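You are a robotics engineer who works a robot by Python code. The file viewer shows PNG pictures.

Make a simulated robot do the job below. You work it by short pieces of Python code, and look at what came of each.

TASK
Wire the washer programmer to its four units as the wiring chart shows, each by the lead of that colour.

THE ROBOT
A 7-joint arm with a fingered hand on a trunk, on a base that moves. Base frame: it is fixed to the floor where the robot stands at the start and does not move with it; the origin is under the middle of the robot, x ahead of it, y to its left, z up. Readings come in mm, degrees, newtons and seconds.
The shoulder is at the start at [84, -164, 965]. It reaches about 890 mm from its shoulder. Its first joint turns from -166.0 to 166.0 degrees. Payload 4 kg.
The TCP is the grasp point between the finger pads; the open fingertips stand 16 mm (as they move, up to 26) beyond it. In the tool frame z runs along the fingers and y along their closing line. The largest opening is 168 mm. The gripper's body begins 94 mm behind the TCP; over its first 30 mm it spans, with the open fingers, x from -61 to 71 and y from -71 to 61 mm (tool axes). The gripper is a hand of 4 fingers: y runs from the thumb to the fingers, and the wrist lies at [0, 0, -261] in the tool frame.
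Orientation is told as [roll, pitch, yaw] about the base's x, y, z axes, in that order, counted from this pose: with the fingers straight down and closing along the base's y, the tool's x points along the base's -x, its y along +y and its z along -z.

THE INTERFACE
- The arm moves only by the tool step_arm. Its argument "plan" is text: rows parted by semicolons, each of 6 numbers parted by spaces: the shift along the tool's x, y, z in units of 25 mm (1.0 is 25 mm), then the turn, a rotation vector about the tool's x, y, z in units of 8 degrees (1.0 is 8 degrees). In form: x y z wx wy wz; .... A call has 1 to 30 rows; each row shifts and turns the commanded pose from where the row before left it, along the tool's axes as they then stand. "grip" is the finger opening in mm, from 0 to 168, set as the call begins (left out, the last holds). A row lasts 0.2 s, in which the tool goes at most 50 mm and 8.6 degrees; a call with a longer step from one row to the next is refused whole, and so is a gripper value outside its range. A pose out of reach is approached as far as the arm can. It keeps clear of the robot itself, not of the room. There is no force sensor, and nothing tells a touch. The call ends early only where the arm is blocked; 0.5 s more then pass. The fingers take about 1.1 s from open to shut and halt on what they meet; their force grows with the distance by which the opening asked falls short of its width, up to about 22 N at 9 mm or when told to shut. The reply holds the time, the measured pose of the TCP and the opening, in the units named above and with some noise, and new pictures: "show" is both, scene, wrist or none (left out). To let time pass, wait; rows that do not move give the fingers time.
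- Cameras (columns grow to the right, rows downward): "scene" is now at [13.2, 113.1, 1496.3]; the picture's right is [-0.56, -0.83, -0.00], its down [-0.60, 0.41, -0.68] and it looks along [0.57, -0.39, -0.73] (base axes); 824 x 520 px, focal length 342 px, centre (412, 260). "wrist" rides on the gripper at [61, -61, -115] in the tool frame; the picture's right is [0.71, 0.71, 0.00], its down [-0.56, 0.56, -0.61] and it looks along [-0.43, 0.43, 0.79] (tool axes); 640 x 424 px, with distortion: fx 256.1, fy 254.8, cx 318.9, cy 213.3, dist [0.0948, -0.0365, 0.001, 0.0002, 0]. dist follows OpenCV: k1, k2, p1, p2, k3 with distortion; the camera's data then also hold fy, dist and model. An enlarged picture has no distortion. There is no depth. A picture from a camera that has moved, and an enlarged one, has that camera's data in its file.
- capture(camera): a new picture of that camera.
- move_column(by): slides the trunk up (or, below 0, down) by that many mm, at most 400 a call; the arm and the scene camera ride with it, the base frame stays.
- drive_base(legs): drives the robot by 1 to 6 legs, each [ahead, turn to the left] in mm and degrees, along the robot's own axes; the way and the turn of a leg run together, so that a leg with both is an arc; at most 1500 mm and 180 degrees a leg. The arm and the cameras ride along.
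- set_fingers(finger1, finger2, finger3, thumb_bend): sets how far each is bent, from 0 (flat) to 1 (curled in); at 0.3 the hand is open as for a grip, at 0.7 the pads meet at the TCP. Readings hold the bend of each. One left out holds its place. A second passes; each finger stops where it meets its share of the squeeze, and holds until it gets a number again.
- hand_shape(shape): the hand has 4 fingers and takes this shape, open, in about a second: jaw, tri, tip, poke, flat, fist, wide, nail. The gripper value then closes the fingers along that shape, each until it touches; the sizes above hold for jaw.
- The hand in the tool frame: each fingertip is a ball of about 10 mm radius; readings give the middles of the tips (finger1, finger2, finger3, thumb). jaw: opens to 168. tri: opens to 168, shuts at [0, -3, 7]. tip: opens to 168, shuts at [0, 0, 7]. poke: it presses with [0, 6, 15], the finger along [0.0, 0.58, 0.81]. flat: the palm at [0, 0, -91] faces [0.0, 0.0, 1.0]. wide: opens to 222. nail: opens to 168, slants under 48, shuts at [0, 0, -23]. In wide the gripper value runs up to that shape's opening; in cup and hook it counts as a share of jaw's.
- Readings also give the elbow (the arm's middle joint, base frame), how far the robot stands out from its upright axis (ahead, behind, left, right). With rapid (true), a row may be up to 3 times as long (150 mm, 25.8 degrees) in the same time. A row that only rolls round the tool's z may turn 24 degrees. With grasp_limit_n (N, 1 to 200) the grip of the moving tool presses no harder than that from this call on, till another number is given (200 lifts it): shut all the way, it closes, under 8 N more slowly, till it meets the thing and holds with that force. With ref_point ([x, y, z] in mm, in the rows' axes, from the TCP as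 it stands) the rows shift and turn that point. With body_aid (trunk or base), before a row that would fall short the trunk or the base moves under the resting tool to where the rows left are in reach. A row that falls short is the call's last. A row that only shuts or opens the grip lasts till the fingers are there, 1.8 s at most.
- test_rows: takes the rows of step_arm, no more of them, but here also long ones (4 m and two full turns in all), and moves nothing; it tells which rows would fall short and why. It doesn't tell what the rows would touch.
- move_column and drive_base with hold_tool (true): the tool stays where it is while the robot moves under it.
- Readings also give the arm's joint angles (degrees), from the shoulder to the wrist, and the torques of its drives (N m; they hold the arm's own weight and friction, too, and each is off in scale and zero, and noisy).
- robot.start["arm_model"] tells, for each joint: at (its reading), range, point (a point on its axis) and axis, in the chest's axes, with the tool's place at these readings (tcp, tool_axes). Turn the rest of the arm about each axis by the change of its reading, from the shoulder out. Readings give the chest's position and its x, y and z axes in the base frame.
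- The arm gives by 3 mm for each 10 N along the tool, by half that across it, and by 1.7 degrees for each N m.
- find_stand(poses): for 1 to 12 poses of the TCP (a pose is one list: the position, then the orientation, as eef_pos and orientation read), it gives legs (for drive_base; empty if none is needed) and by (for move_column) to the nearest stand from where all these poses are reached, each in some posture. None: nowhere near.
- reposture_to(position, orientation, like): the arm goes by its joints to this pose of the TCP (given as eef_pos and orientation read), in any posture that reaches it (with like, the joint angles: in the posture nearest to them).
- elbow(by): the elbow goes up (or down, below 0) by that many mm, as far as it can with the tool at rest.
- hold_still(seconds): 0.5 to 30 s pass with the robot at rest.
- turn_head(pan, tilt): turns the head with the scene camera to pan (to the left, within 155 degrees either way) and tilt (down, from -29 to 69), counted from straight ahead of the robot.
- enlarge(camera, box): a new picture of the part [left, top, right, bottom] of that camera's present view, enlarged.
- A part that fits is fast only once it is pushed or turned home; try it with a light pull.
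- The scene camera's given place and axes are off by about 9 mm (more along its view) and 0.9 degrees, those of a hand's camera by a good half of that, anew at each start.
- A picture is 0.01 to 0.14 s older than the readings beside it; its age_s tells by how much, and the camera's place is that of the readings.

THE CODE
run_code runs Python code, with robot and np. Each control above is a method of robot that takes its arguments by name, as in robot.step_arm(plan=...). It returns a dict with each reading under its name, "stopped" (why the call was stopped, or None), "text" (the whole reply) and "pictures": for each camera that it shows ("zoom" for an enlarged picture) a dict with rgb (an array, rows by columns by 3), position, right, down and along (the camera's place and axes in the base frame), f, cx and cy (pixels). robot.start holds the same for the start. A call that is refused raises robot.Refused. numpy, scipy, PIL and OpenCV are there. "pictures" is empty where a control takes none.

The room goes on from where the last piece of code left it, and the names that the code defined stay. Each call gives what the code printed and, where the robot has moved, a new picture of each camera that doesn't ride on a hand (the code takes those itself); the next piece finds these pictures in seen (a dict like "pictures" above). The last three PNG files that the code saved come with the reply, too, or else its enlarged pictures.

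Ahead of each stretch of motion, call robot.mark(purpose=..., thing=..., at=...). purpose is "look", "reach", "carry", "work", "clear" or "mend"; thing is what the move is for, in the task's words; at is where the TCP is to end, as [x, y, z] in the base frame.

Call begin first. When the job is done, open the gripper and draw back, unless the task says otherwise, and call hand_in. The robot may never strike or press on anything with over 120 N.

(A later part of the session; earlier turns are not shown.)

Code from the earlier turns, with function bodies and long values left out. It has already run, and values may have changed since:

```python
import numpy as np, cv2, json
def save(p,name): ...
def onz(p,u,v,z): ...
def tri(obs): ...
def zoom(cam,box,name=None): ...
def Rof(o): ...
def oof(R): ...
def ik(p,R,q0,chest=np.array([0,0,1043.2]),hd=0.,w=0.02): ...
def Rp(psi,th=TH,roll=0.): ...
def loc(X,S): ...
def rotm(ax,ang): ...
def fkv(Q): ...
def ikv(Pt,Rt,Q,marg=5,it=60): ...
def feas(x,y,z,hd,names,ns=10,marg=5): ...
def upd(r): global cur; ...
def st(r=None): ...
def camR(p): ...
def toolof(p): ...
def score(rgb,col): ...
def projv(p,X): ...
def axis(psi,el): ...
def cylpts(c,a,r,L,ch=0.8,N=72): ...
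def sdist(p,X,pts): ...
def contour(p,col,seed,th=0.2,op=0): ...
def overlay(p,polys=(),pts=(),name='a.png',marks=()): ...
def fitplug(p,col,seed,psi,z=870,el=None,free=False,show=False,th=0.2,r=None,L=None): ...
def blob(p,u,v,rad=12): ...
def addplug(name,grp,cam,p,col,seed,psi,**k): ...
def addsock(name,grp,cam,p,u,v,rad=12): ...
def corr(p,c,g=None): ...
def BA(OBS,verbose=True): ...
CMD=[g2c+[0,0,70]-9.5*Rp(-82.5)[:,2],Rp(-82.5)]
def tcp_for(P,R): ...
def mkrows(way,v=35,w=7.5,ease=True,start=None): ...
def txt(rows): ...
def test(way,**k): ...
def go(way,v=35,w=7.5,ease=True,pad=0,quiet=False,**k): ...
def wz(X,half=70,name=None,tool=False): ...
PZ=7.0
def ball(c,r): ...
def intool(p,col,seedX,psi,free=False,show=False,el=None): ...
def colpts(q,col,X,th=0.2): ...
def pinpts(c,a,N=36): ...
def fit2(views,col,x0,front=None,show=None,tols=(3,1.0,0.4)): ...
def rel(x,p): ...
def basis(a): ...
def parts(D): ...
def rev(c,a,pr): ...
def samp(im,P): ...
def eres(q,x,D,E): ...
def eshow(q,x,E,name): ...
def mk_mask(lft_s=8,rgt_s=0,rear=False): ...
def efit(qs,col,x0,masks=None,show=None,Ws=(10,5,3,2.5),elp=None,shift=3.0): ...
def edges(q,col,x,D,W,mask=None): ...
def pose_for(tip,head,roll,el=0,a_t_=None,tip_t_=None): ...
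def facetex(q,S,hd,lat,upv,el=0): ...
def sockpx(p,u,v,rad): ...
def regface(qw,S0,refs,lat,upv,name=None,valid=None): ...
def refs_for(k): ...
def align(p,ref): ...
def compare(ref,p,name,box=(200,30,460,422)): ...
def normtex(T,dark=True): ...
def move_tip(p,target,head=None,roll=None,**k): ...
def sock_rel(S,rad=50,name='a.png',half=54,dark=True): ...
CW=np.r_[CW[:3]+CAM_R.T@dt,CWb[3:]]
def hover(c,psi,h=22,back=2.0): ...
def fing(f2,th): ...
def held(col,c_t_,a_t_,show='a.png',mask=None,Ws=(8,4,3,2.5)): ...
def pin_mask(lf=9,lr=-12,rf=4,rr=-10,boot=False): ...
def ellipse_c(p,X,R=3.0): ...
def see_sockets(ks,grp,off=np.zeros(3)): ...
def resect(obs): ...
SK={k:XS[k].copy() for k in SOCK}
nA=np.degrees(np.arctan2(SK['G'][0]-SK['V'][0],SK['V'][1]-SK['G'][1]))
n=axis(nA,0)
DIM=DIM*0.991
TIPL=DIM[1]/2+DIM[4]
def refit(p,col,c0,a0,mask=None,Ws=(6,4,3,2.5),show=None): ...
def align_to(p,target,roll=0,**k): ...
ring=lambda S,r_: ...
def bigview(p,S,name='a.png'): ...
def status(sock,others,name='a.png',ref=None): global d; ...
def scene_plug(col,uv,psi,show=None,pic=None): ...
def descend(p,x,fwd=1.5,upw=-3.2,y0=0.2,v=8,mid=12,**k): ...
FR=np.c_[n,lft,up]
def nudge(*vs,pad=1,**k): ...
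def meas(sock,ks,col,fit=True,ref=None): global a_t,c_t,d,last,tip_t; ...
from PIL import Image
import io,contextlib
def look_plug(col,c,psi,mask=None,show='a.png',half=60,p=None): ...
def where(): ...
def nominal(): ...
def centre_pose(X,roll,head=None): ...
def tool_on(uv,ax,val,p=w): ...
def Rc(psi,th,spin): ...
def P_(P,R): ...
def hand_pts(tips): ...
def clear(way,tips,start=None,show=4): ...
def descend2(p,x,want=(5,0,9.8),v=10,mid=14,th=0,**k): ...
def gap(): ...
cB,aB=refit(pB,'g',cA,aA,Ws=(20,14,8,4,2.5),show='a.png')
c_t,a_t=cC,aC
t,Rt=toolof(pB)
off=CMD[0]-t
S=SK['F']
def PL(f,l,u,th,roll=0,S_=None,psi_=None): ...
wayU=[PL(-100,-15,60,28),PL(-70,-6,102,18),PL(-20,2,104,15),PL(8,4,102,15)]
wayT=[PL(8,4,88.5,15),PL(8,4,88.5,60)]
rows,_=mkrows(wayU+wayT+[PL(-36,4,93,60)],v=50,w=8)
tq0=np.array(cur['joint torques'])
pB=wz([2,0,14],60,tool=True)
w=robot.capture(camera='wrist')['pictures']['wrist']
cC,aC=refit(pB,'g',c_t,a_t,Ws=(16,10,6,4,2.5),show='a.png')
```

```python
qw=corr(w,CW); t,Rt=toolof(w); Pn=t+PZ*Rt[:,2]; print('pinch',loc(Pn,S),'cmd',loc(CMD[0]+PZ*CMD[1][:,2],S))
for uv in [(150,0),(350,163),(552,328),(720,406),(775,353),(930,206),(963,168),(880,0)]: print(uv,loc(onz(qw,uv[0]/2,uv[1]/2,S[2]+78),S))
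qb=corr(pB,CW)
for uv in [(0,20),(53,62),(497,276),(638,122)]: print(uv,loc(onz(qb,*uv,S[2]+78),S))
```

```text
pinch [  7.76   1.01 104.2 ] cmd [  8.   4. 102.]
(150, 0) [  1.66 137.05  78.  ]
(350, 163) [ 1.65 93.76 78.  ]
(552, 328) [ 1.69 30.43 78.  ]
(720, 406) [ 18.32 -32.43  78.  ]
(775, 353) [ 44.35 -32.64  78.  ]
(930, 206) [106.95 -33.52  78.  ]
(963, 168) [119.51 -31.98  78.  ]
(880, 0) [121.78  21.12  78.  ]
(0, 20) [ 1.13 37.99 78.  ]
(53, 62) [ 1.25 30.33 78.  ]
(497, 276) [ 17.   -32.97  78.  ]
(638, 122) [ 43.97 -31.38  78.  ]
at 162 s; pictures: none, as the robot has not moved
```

```python
c_t,a_t=cC,aC
Pc=CMD[0]+PZ*CMD[1][:,2]; Pr=Pc+FR@[1.5,2,-19.3]
go([P_(Pr,Rp(nA,15))],v=7,pad=1,grasp_limit_n=12)
print('dq',np.array(cur['joint torques'])-tq0)
pB=wz([2,0,12],60,tool=True); save(pB,'b.png'); t,Rt=toolof(pB); print('pinch',loc(t+PZ*Rt[:,2],S))
cC,aC=refit(pB,'g',np.array([3.0,0.4,10.3]),np.array([.966,0,.259]),Ws=(20,14,8,4,2.5),show='a.png')
```

```text
t 163.3 err [-1.86 -1.89  8.54] [-0.15 -0.49 -0.27] q [14.5, 15.0, 50.7, 43.5, -18.0, 70.6, 84.5] 
 bend [0.55, 0.67, 0.55, 0.7] tips [-0.3, 16.6, 5.9] [0.1, -10.3, 6.8] chest z 1096.6
dq [ 0.05 -0.18  7.12  4.7  -0.01  1.14 -0.01]
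pinch [ 7.99  4.01 92.54]
efit [ 752.12 -277.11  991.76   -5.84    9.75] sd [0.02 0.06 0.11 0.16 0.27] res 0.17 [[166, 57, 0]]
 in tool [4.11 1.53 9.87] axis [1.  0.  0.1] fwd 4.9 up 0.9
 tip [26.23  1.57 12.08]
at 163 s; pictures: scene, b.png, a.png
```

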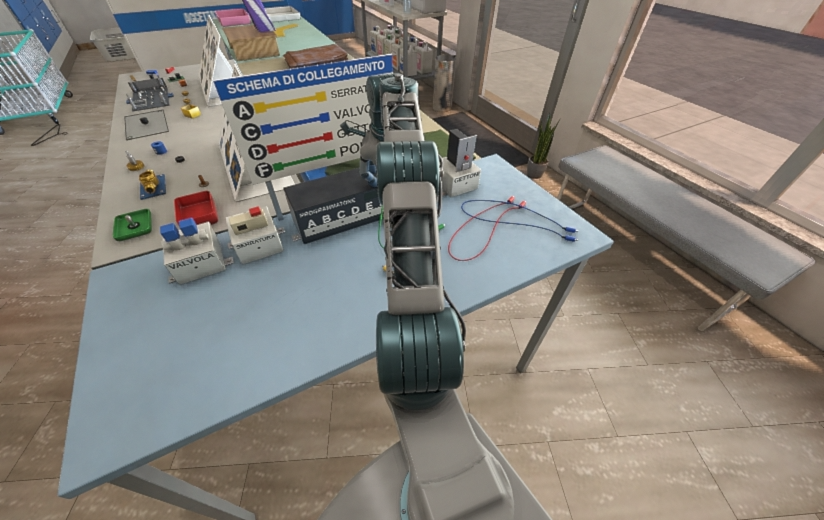

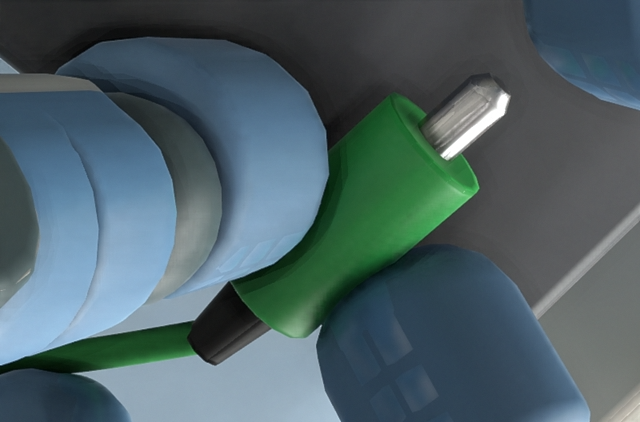

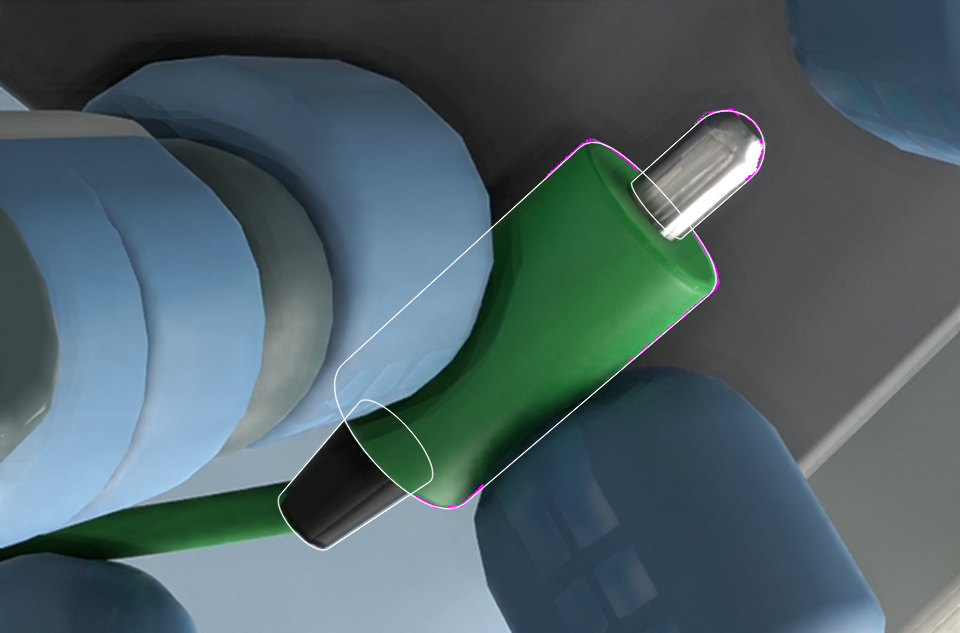

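```python
r=upd(robot.hold_still(seconds=0.5)); print(r['clock'],r['fingertips'],np.array(r['joint torques'])-tq0,FR.T@(np.array(r['eef_pos'])-CMD[0]))
pB2=wz([2,0,12],60,tool=True); t,Rt=toolof(pB2); print('pinch',loc(t+PZ*Rt[:,2],S))
cD,aD=refit(pB2,'g',cC,aC,Ws=(10,6,4,2.5),show='a.png')
sz=zoom('scene',[345,140,405,200],'b.png')
w=robot.capture(camera='wrist')['pictures']['wrist']; qw=corr(w,CW)
pe=wz(S+FR@[0,70,78],90,'c.png')
```

```text
163.8 [[40.8, 0.2, 6.9], [-0.3, 16.6, 5.9], [-42.0, 0.0, 5.8], [0.1, -10.3, 6.8]] [ 0.29  0.23  7.18  4.67 -0.02  1.14  0.  ] [-1.67 -2.06  8.64]
pinch [ 7.97  3.99 92.71]
efit [ 752.12 -277.08  991.82   -5.89    9.74] sd [0.02 0.06 0.1  0.16 0.28] res 0.18 [[164, 56, 0]]
 in tool [4.09 1.48 9.98] axis [1.  0.  0.1] fwd 5.0 up 0.8
 tip [26.21  1.53 12.18]
at 164 s; pictures: scene, a.png, b.png, c.png
```

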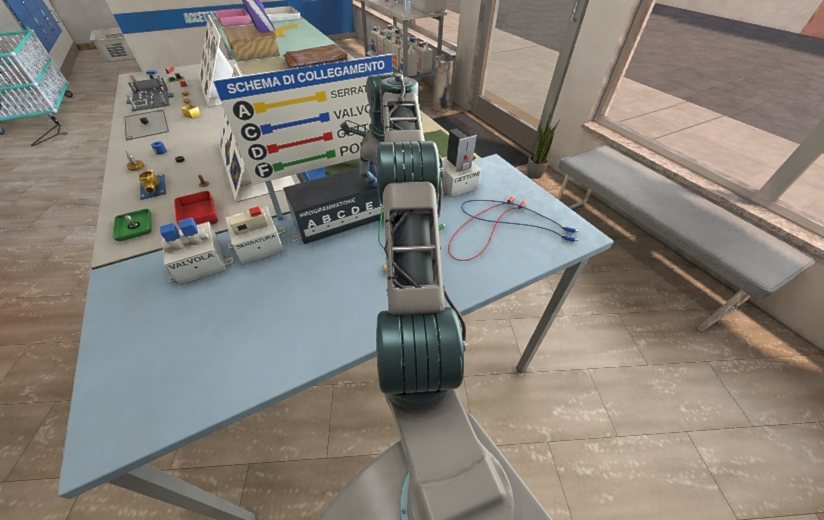

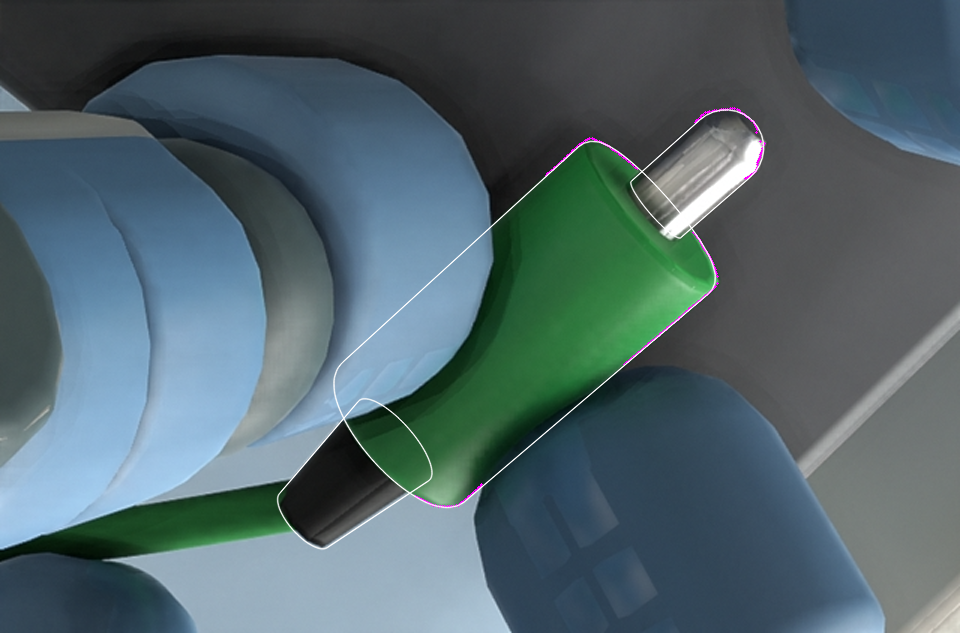

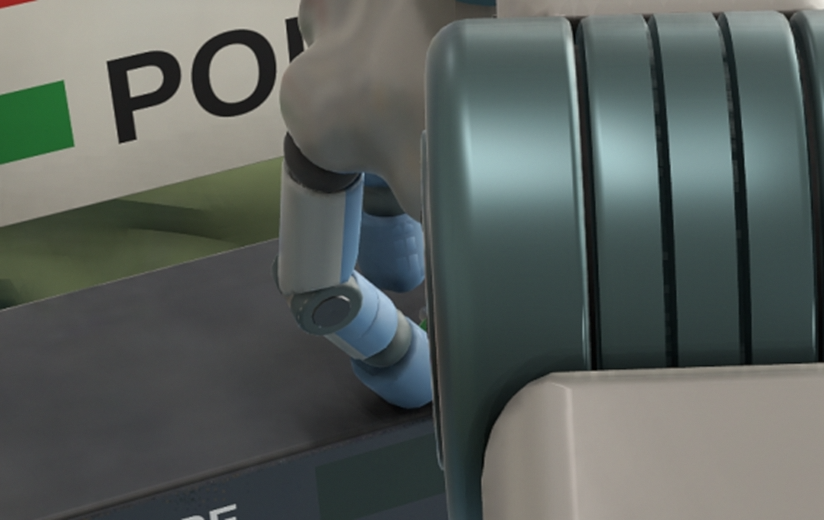

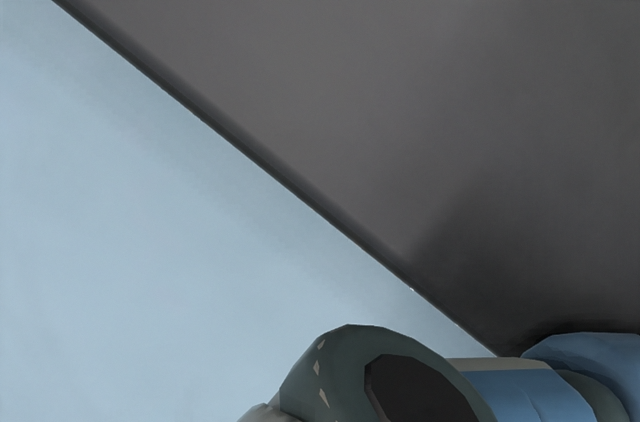

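```python
c_t,a_t=cD,aD
go([P_(Pr+FR@[1,0,0],Rp(nA,35))],w=5,pad=0)
print('dq',np.array(cur['joint torques'])-tq0)
pB=wz([2,0,12],60,tool=True); save(pB,'b.png'); t,Rt=toolof(pB); print('pinch',loc(t+PZ*Rt[:,2],S))
def seat(beta,s=4.3,h=2.8,y=1.5):
    b=np.radians(beta); a=np.array([np.cos(b),0,np.sin(b)]); return np.array([0,y,7])+s*a+h*np.array([-a[2],0,a[0]]),a
def refit_multi(p,col,inits,mask=None,show='a.png',Ws=(14,8,4,2.5)):
    best=None; q=corr(p,CW); t,Rt=toolof(p)
    for c0,a0 in inits:
        try:
            with contextlib.redirect_stdout(io.StringIO()): c,a=refit(p,col,c0,a0,mask=mask,Ws=Ws)
            aw=Rt@a; y=np.r_[t+Rt@c,np.degrees(np.arctan2(aw[1],aw[0])),np.degrees(np.arcsin(aw[2]))]
            E=edges(q,col,y,DIM,3,mask or pin_mask()); sc=(np.abs(eres(q,y,DIM,E))<.6).sum()
        except Exception as e: continue
        if best is None or sc>best[0]: best=(sc,c,a)
    c,a=refit(p,col,best[1],best[2],mask=mask,Ws=(3,2.5),show=show); b=np.arctan2(a[2],a[0]); dd=c-[0,0,7]
    print(' score',best[0],'beta %.1f s %.1f h %.1f'%(np.degrees(b),dd[0]*np.cos(b)+dd[2]*np.sin(b),-dd[0]*np.sin(b)+dd[2]*np.cos(b))); return c,a
cC,aC=refit_multi(pB,'g',[seat(b) for b in (6,14,22,30,36)])
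```

```text
t 165.1 err [-4.17 -1.51 10.07] [-0.19 -0.28 -0.36] q [0.2, 39.2, 34.6, 79.1, -22.0, 33.5, 74.6] 
 bend [0.55, 0.67, 0.55, 0.7] tips [-0.3, 16.6, 5.9] [0.0, -11.3, 8.0] chest z 1094.1
dq [-1.03 -0.53  8.84  3.8   0.07  0.42 -0.06]
pinch [ 6.28  1.86 92.78]
efit [ 750.49 -279.15  992.69   -7.02   17.7 ] sd [0.04 0.12 0.2  0.23 0.41] res 0.31 [[157, 39, 0]]
 in tool [ 3.51  1.57 10.7 ] axis [0.95 0.02 0.3 ] fwd 5.1 up -0.1
 tip [24.7   2.08 17.4 ]
 score 153 beta 17.6 s 4.5 h 2.5
at 166 s; pictures: scene, b.png, a.png
```

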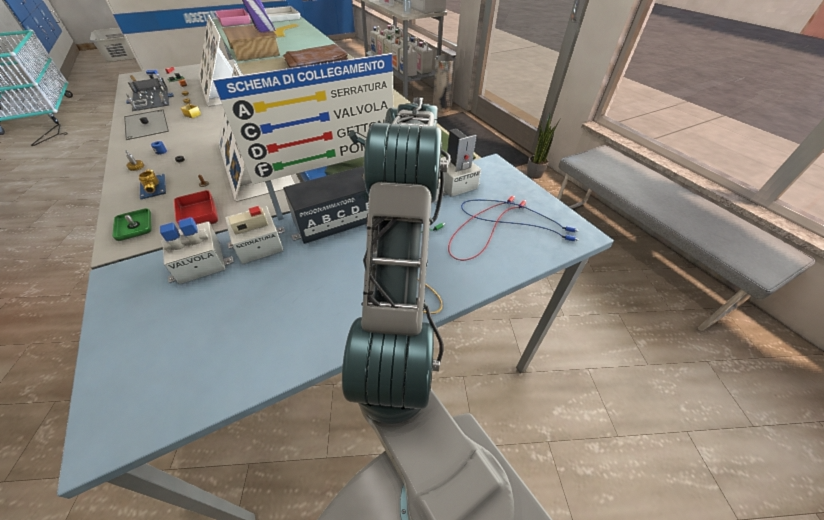

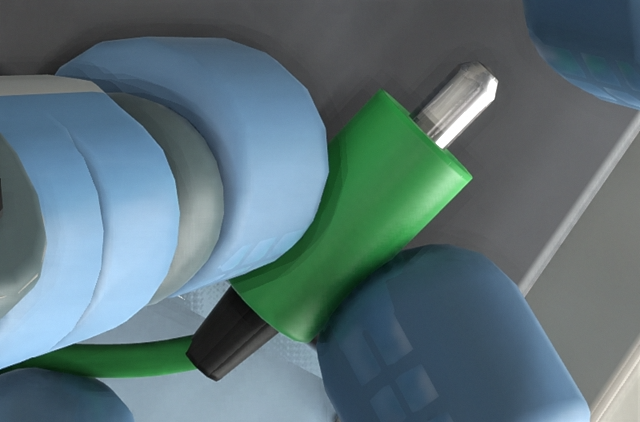

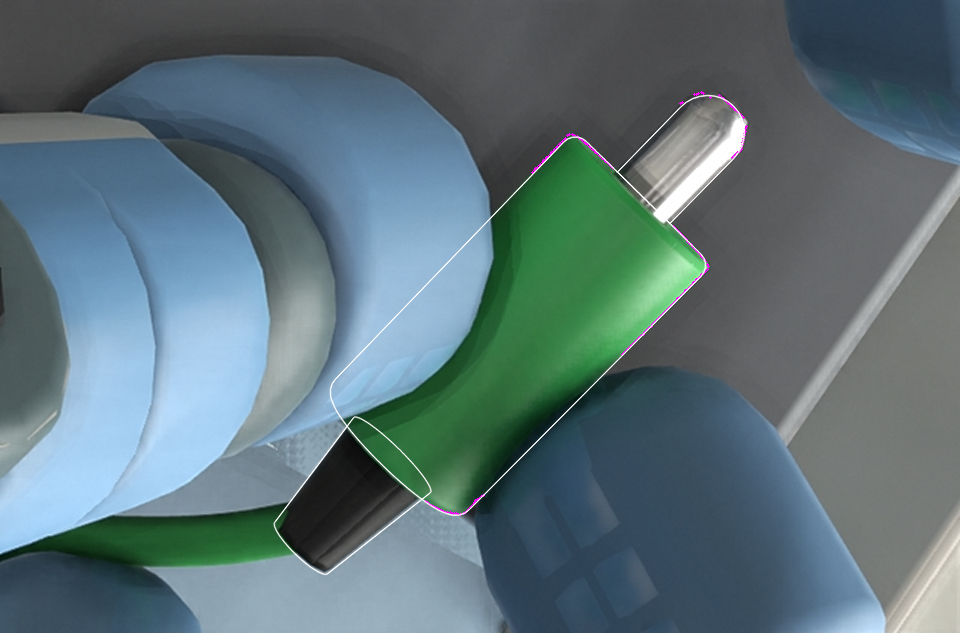

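```python
c_t,a_t=cC,aC
go([P_(Pr+FR@[5,0,0.5],Rp(nA,58))],w=5,pad=0)
print('dq',np.array(cur['joint torques'])-tq0,cur['fingertips'])
pB=wz([2,0,12],60,tool=True); save(pB,'b.png'); t,Rt=toolof(pB); print('pinch',loc(t+PZ*Rt[:,2],S))
w=robot.capture(camera='wrist')['pictures']['wrist']
Image.fromarray(w['rgb']).resize((1280,848),Image.LANCZOS).save('w.png')
cC,aC=refit_multi(pB,'g',[seat(b) for b in (18,26,34,42,50)])
```

```text
t 171.1 err [-3.43 -1.21  5.69] [-0.09 -0.39 -0.53] q [-4.1, 52.3, 33.9, 99.6, -34.6, -3.0, 62.7] 
 bend [0.55, 0.67, 0.55, 0.7] tips [-0.3, 16.6, 5.9] [-0.1, -12.2, 8.2] chest z 1094.2
dq [-0.52 -0.34  7.33  3.62  0.06  0.72  0.01] [[40.8, 0.2, 6.9], [-0.3, 16.6, 5.9], [-41.6, 0.5, 5.8], [-0.1, -12.2, 8.2]]
pinch [11.14  3.52 89.62]
efit [ 755.49 -277.29  990.18   -7.32    7.72] sd [0.06 0.07 0.1  0.11 0.18] res 0.23 [[180, 34, 0]]
 in tool [ 2.31  0.88 11.39] axis [0.63 0.03 0.77] fwd 4.7 up -1.5
 tip [16.38  1.44 28.6 ]
 score 175 beta 50.7 s 4.9 h 1.0
at 171 s; pictures: scene, b.png, w.png, a.png
```

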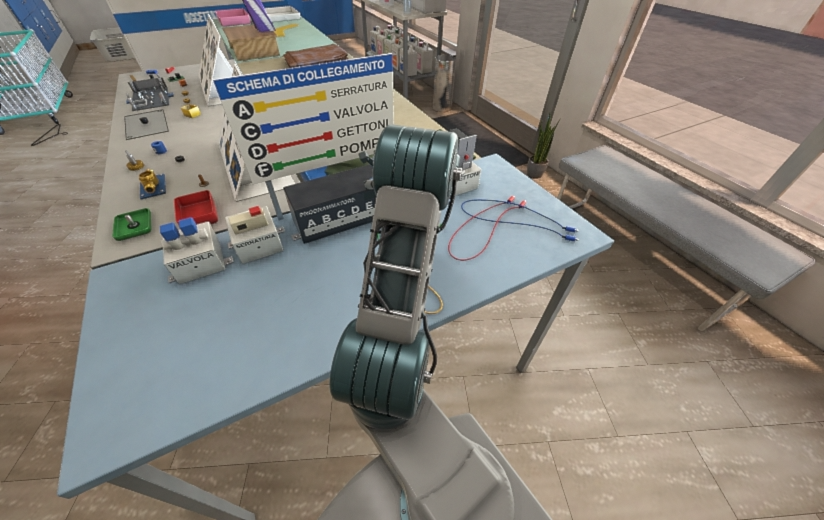

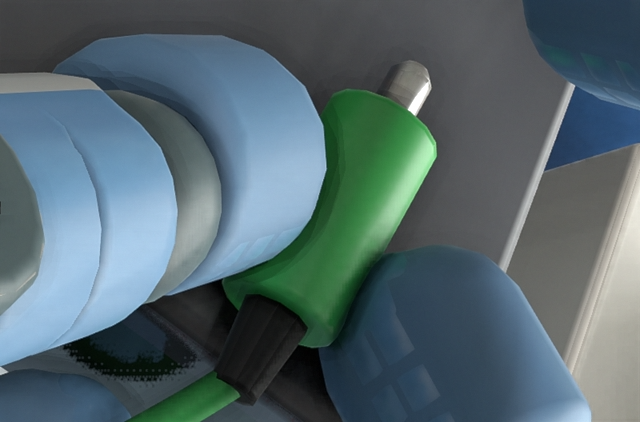

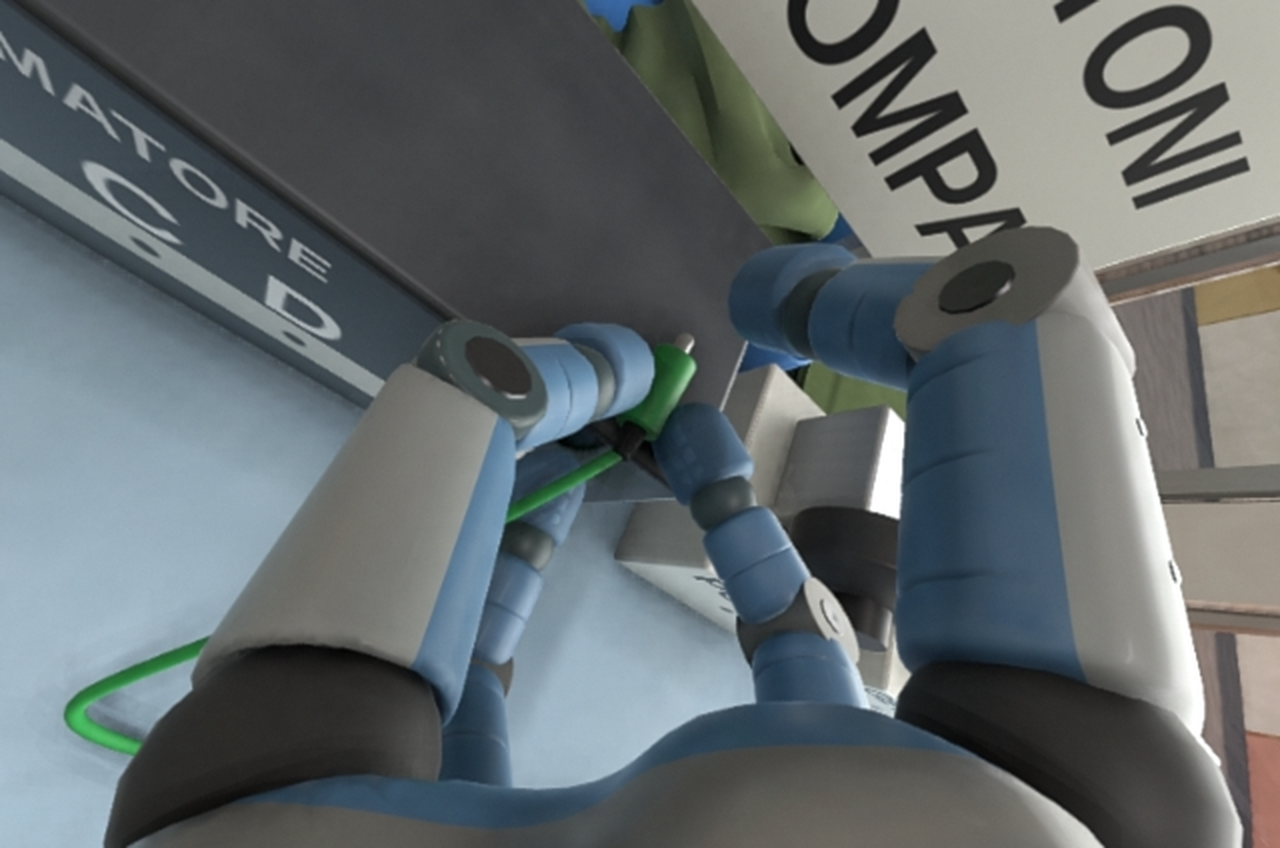

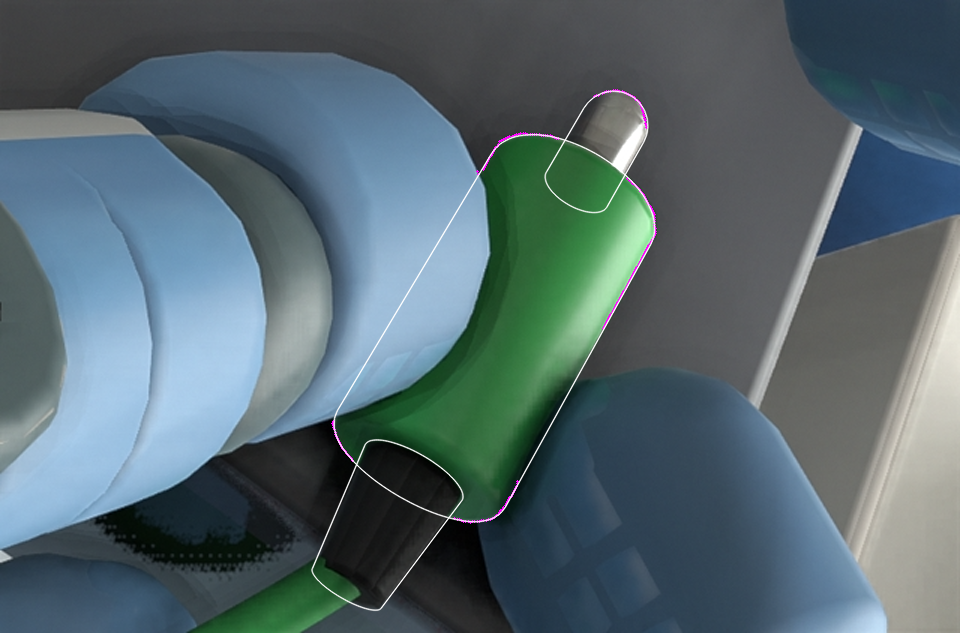

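```python
c_t,a_t=cC,aC
r=upd(robot.set_fingers(finger3=0.22)); print(r['clock'],r['fingertips'],r['bend'],r['stopped'])
r3=-r['fingertips'][2][0]
wayT=[P_(Pr+FR@[4,0,4],Rp(nA,80))]
clear(wayT,[42,14,r3,14],start=P_(Pr+FR@[4,0,5],Rp(nA,58)),show=7); test(wayT,w=5)
```

```text
172.4 [[40.8, 0.2, 6.9], [-0.3, 16.6, 5.9], [-67.8, 0.3, 7.3], [-0.1, -12.2, 8.2]] [0.55, 0.67, 0.42, 0.7] None
clear: [(-9.5, 'prog', 'f3tip', 1.0), (-0.1, 'prog', 'th', 1.0), (50.0, 'table', 'f3tip', 1.0), (51.3, 'table', 'f3', 1.0), (65.3, 'P', 'f2', 1.0), (66.6, 'pump', 'f2', 0.09), (70.9, 'chart', 'f1tip', 0.09)]
6 rows: every row is in reach
fingertips at the last pose, as now bent (base frame): [[759.0, -275.0, 1029.0], [749.0, -290.0, 989.0], [741.0, -273.0, 922.0], [754.0, -263.0, 989.0]]
at 172 s; pictures: scene
```

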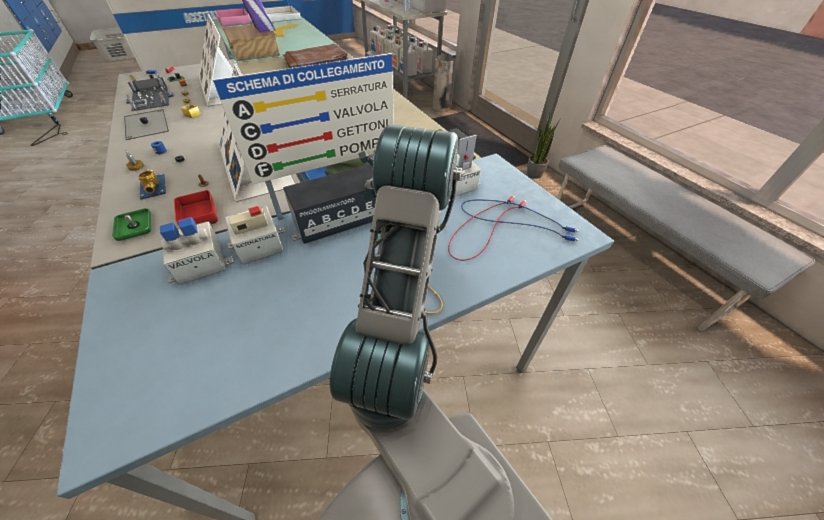

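```python
r=upd(robot.hold_still(seconds=1.0)); print(r['clock'],r['fingertips'],r['bend'])
r3=-r['fingertips'][2][0]
if r3>88:
    go([P_(Pr+FR@[4,0,0.5],Rp(nA,78))],w=5,pad=0)
    print('dq',np.array(cur['joint torques'])-tq0,cur['fingertips'])
    pB=wz([2,0,12],60,tool=True); save(pB,'b.png'); t,Rt=toolof(pB); print('pinch',loc(t+PZ*Rt[:,2],S))
    w=robot.capture(camera='wrist')['pictures']['wrist']
    Image.fromarray(w['rgb']).resize((1280,848),Image.LANCZOS).save('w.png')
    cC,aC=refit_multi(pB,'g',[seat(b,4.9,1,1) for b in (55,62,68,74,80)])
```

```text
173.4 [[40.8, 0.2, 6.9], [-0.3, 16.6, 5.9], [-80.6, 0.5, 5.3], [-0.1, -12.2, 8.2]] [0.55, 0.67, 0.36, 0.7]
at 173 s; pictures: scene
```

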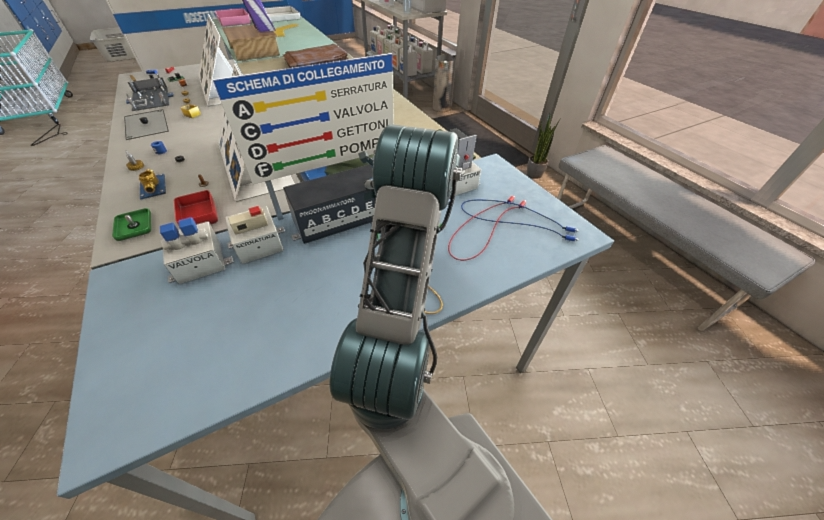

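```python
go([P_(Pr+FR@[3.5,0,0.5],Rp(nA,76))],w=4,pad=0)
print('dq',np.array(cur['joint torques'])-tq0,cur['fingertips'])
pB=wz([2,0,12],60,tool=True); save(pB,'b.png'); t,Rt=toolof(pB); print('pinch',loc(t+PZ*Rt[:,2],S))
w=robot.capture(camera='wrist')['pictures']['wrist']
Image.fromarray(w['rgb']).resize((1280,848),Image.LANCZOS).save('w.png')
cC,aC=refit_multi(pB,'g',[seat(b,4.9,1,1) for b in (55,62,68,74,80)])
```

```text
t 174.9 err [-2.79 -0.74  4.91] [-0.25 -0.08 -0.21] q [-3.8, 58.0, 44.6, 105.4, -53.4, -26.4, 44.0] 
 bend [0.55, 0.67, 0.31, 0.7] tips [-0.3, 17.4, 5.5] [-0.1, -12.2, 8.2] chest z 1093.8
dq [-0.73  0.63  6.42  4.66 -0.26  0.33 -0.01] [[40.8, 0.2, 6.9], [-0.3, 17.4, 5.5], [-92.2, 0.1, 5.3], [-0.1, -12.2, 8.2]]
pinch [11.08  1.62 88.26]
efit [ 755.23 -279.12  989.87   -8.08    2.5 ] sd [0.12 0.1  0.11 0.1  0.14] res 0.19 [[171, 29, 0]]
 in tool [ 1.86  0.84 11.61] axis [0.28 0.04 0.96] fwd 4.6 up -1.9
 tip [ 8.11  1.72 32.93]
 score 176 beta 73.7 s 4.9 h -0.5
at 175 s; pictures: scene, b.png, w.png, a.png
```

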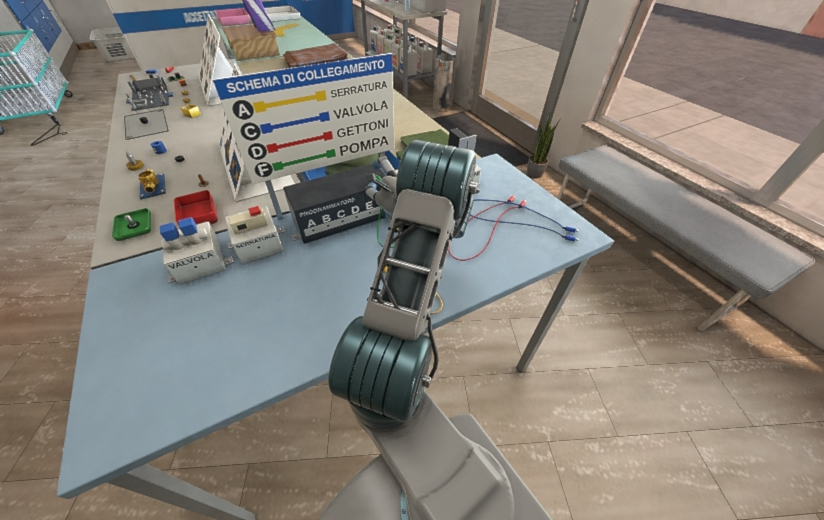

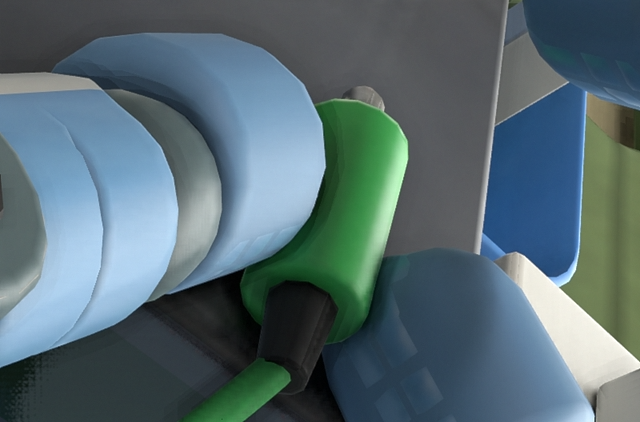

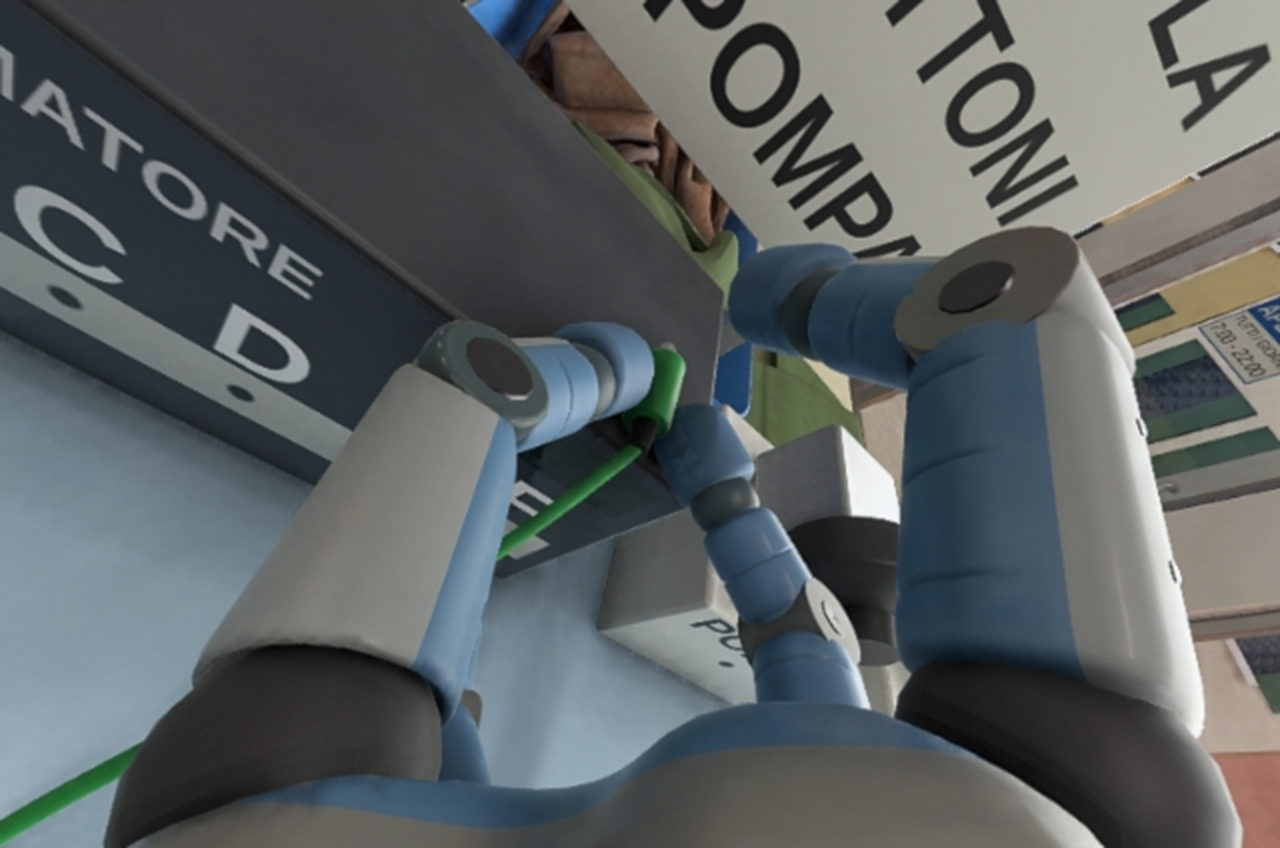

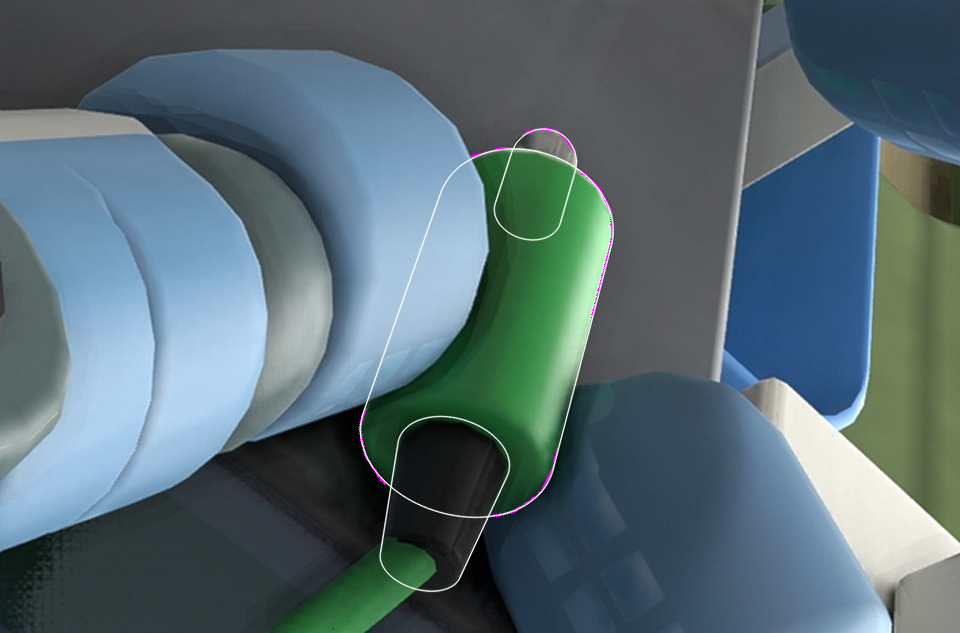

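```python
c_t,a_t=cC,aC
robot.mark(purpose='carry',thing='green lead, plug for F',at=[float(v) for v in SK['F']-25*n])
Rq=Rp(nA,76)
go([P_(Pr+FR@[1,0,12],Rq),P_(Pr+FR@[-15,0,15],Rq),P_(Pr+FR@[-52,0,12],Rq)],v=14,pad=0)
pB=wz([2,0,12],60,tool=True); save(pB,'b.png')
r=upd(robot.set_fingers(finger1=0.74,finger3=0.74)); print(r['clock'],r['fingertips'],r['bend'])
cC,aC=refit_multi(pB,'g',[(c_t,a_t)])
```

```text
t 176.5 err [-2.75 -0.81  2.61] [-0.11  0.11 -0.23] q [-5.9, 68.5, 39.5, 116.0, -61.0, -22.8, 34.7] 
 bend [0.55, 0.67, 0.28, 0.7] tips [-0.2, 16.1, 5.6] [0.1, -12.8, 8.7] chest z 1093.7
177.6 [[33.3, 0.4, 10.1], [-0.2, 16.1, 5.6], [-76.2, -0.3, 11.7], [0.1, -12.8, 8.7]] [0.58, 0.67, 0.38, 0.7]
efit [ 699.87 -272.13  999.42  -11.58    7.29] sd [0.12 0.1  0.11 0.1  0.16] res 0.27 [[175, 30, 0]]
 in tool [ 1.72  0.67 12.03] axis [0.36 0.1  0.93] fwd 4.8 up -2.3
 tip [ 9.81  2.92 32.62]
 score 162 beta 68.5 s 5.3 h 0.2
at 178 s; pictures: scene, b.png, a.png
```

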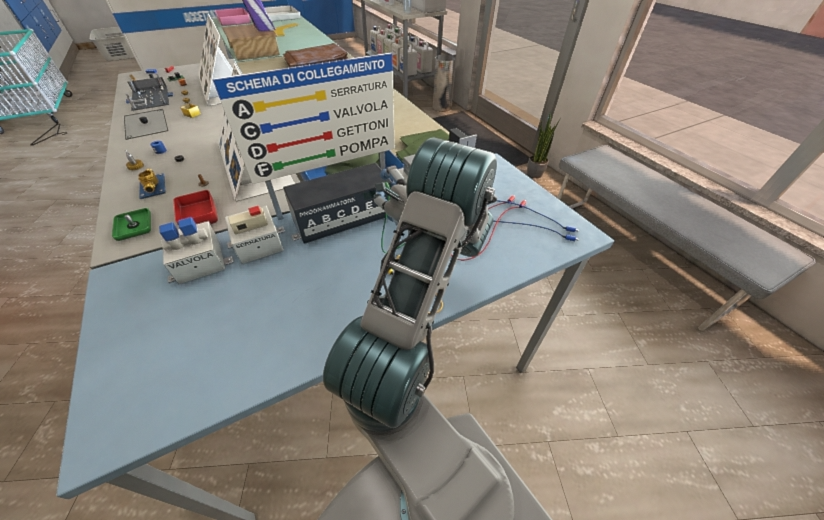

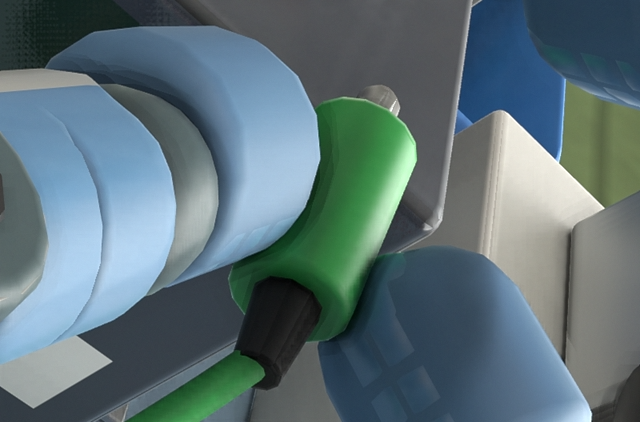

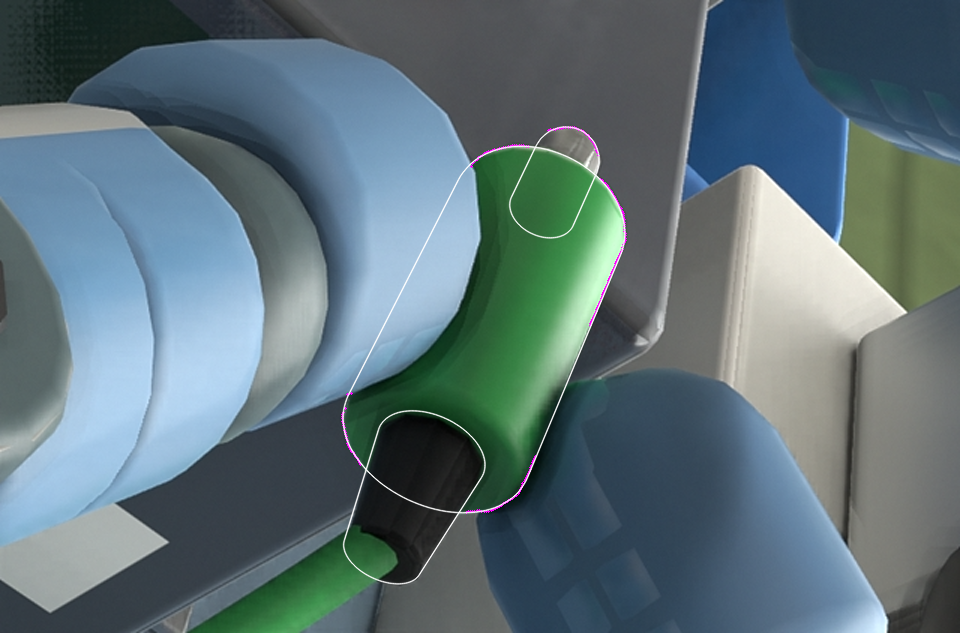

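```python
c_t,a_t=cC,aC
for i in range(4):
    r=upd(robot.hold_still(seconds=1.5 if i==0 else 0.8)); print(r['clock'],r['fingertips'],r['bend'])
    if r['fingertips'][0][0]<17.5 and r['fingertips'][2][0]>-17.5: break
pB=wz([2,0,12],60,tool=True); save(pB,'b.png')
w=robot.capture(camera='wrist')['pictures']['wrist']
Image.fromarray(w['rgb']).resize((1280,848),Image.LANCZOS).save('w.png')
sz=zoom('scene',[355,165,425,225],'a.png')
```

```text
179.1 [[32.1, 0.1, 9.7], [-0.2, 16.1, 5.6], [-72.4, 0.1, 13.5], [0.1, -12.8, 8.7]] [0.59, 0.67, 0.4, 0.7]
179.9 [[32.1, 0.1, 9.7], [-0.2, 16.1, 5.6], [-72.4, 0.1, 13.5], [0.1, -12.8, 8.7]] [0.59, 0.67, 0.4, 0.7]
180.7 [[32.1, 0.1, 9.7], [-0.2, 16.1, 5.6], [-72.4, 0.1, 13.5], [0.1, -12.8, 8.7]] [0.59, 0.67, 0.4, 0.7]
181.5 [[32.1, 0.1, 9.7], [-0.2, 16.1, 5.6], [-72.4, 0.1, 13.5], [0.1, -12.8, 8.7]] [0.59, 0.67, 0.4, 0.7]
at 182 s; pictures: scene, b.png, w.png, a.png
```

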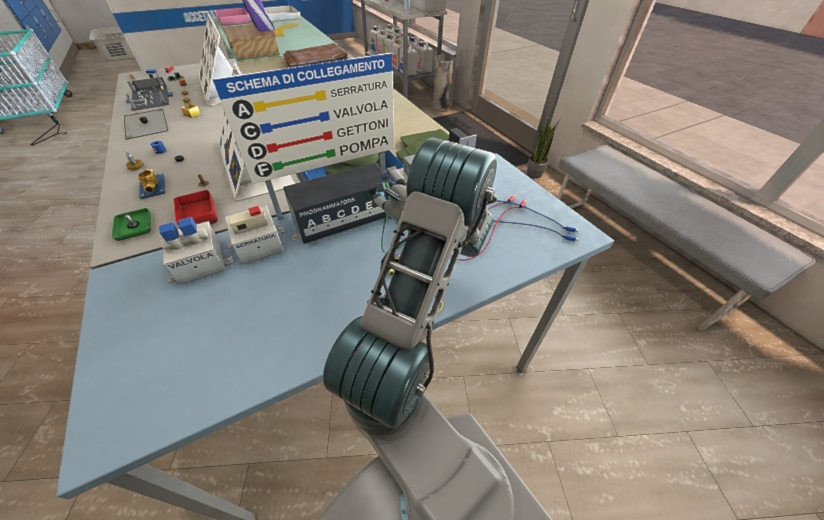

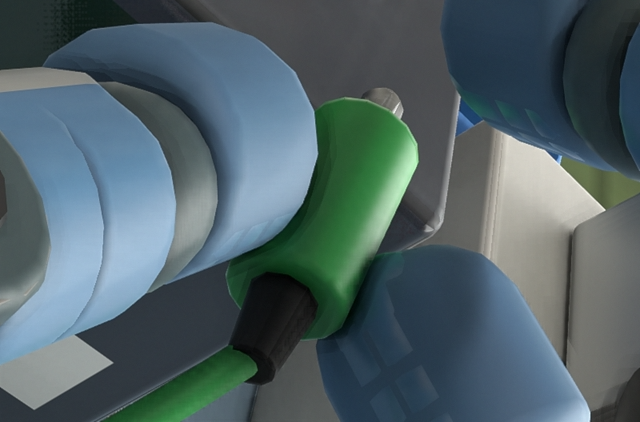

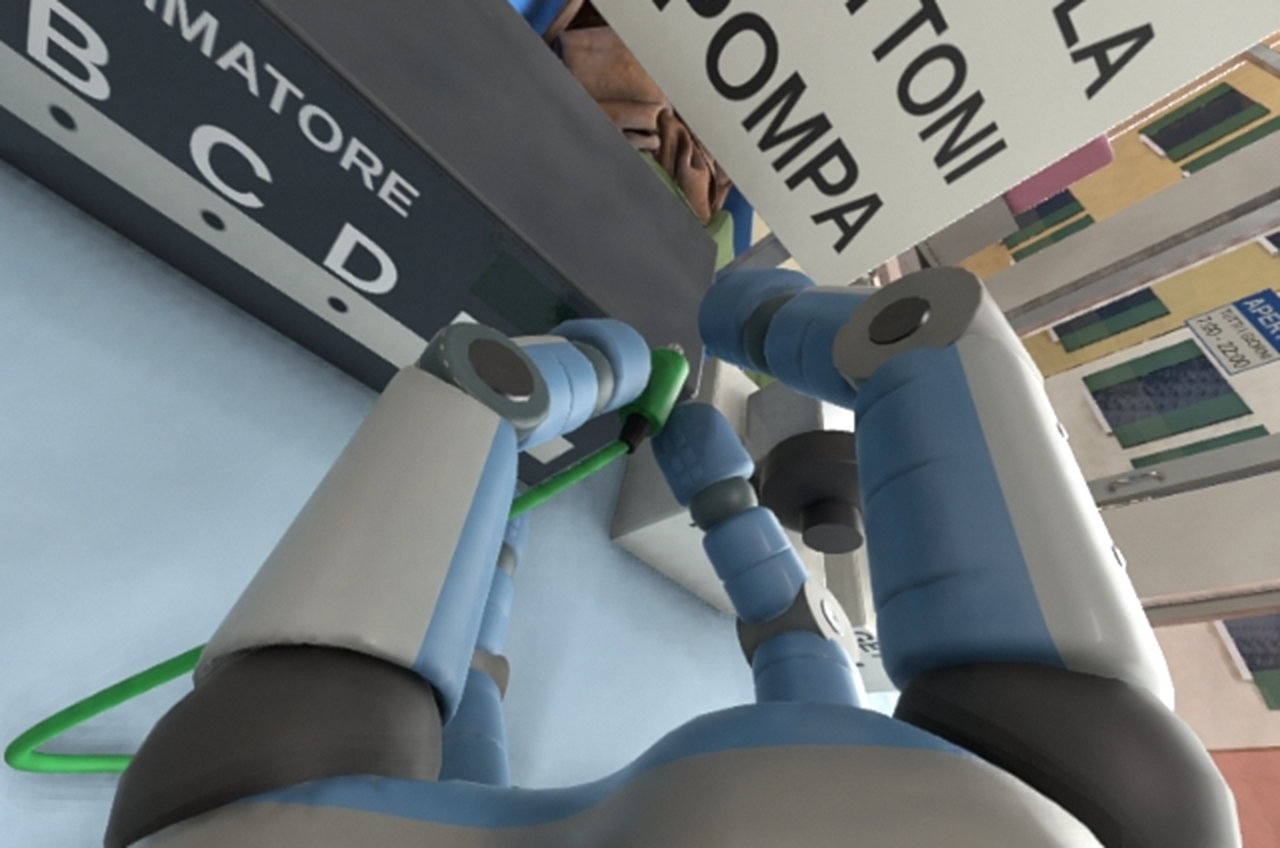

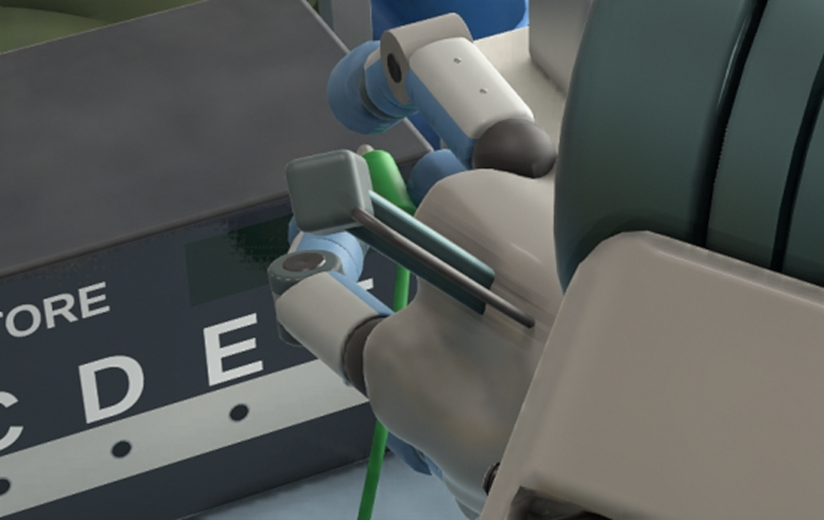

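```python
print(loc(CMD[0]+PZ*CMD[1][:,2],S))
way=[PL(-55,2,62,76)]
clear(way,[32,14,72,14])
go(way,v=16,grasp_limit_n=200); print(cur['fingertips'],cur['bend'])
r=upd(robot.set_fingers(finger1=0.74,finger3=0.74)); print(r['clock'],r['fingertips'],r['bend'])
pB=wz([2,0,12],60,tool=True); save(pB,'b.png')
```

```text
[-42.5   6.   94.7]
clear: [(22.2, 'table', 'f3tip', 1.0), (25.9, 'table', 'f3', 1.0), (36.2, 'prog', 'thtip', 0.17), (51.2, 'prog', 'th', 0.17)]
t 182.6 err [-1.12 -1.44  1.11] [-0.08  0.21 -0.13] q [-5.2, 70.3, 46.1, 116.1, -65.0, -23.9, 27.0] 
 bend [0.69, 0.67, 0.53, 0.7] tips [-0.2, 16.1, 5.6] [0.1, -12.8, 8.7] chest z 1093.7
[[12.5, -0.5, 5.6], [-0.2, 16.1, 5.6], [-43.8, -0.2, 13.4], [0.1, -12.8, 8.7]] [0.69, 0.67, 0.53, 0.7]
183.9 [[8.1, -0.2, 5.3], [0.2, 12.7, 5.2], [-11.2, 0.2, 4.8], [-0.2, -11.6, 8.9]] [0.71, 0.69, 0.7, 0.7]
at 184 s; pictures: scene, b.png
```

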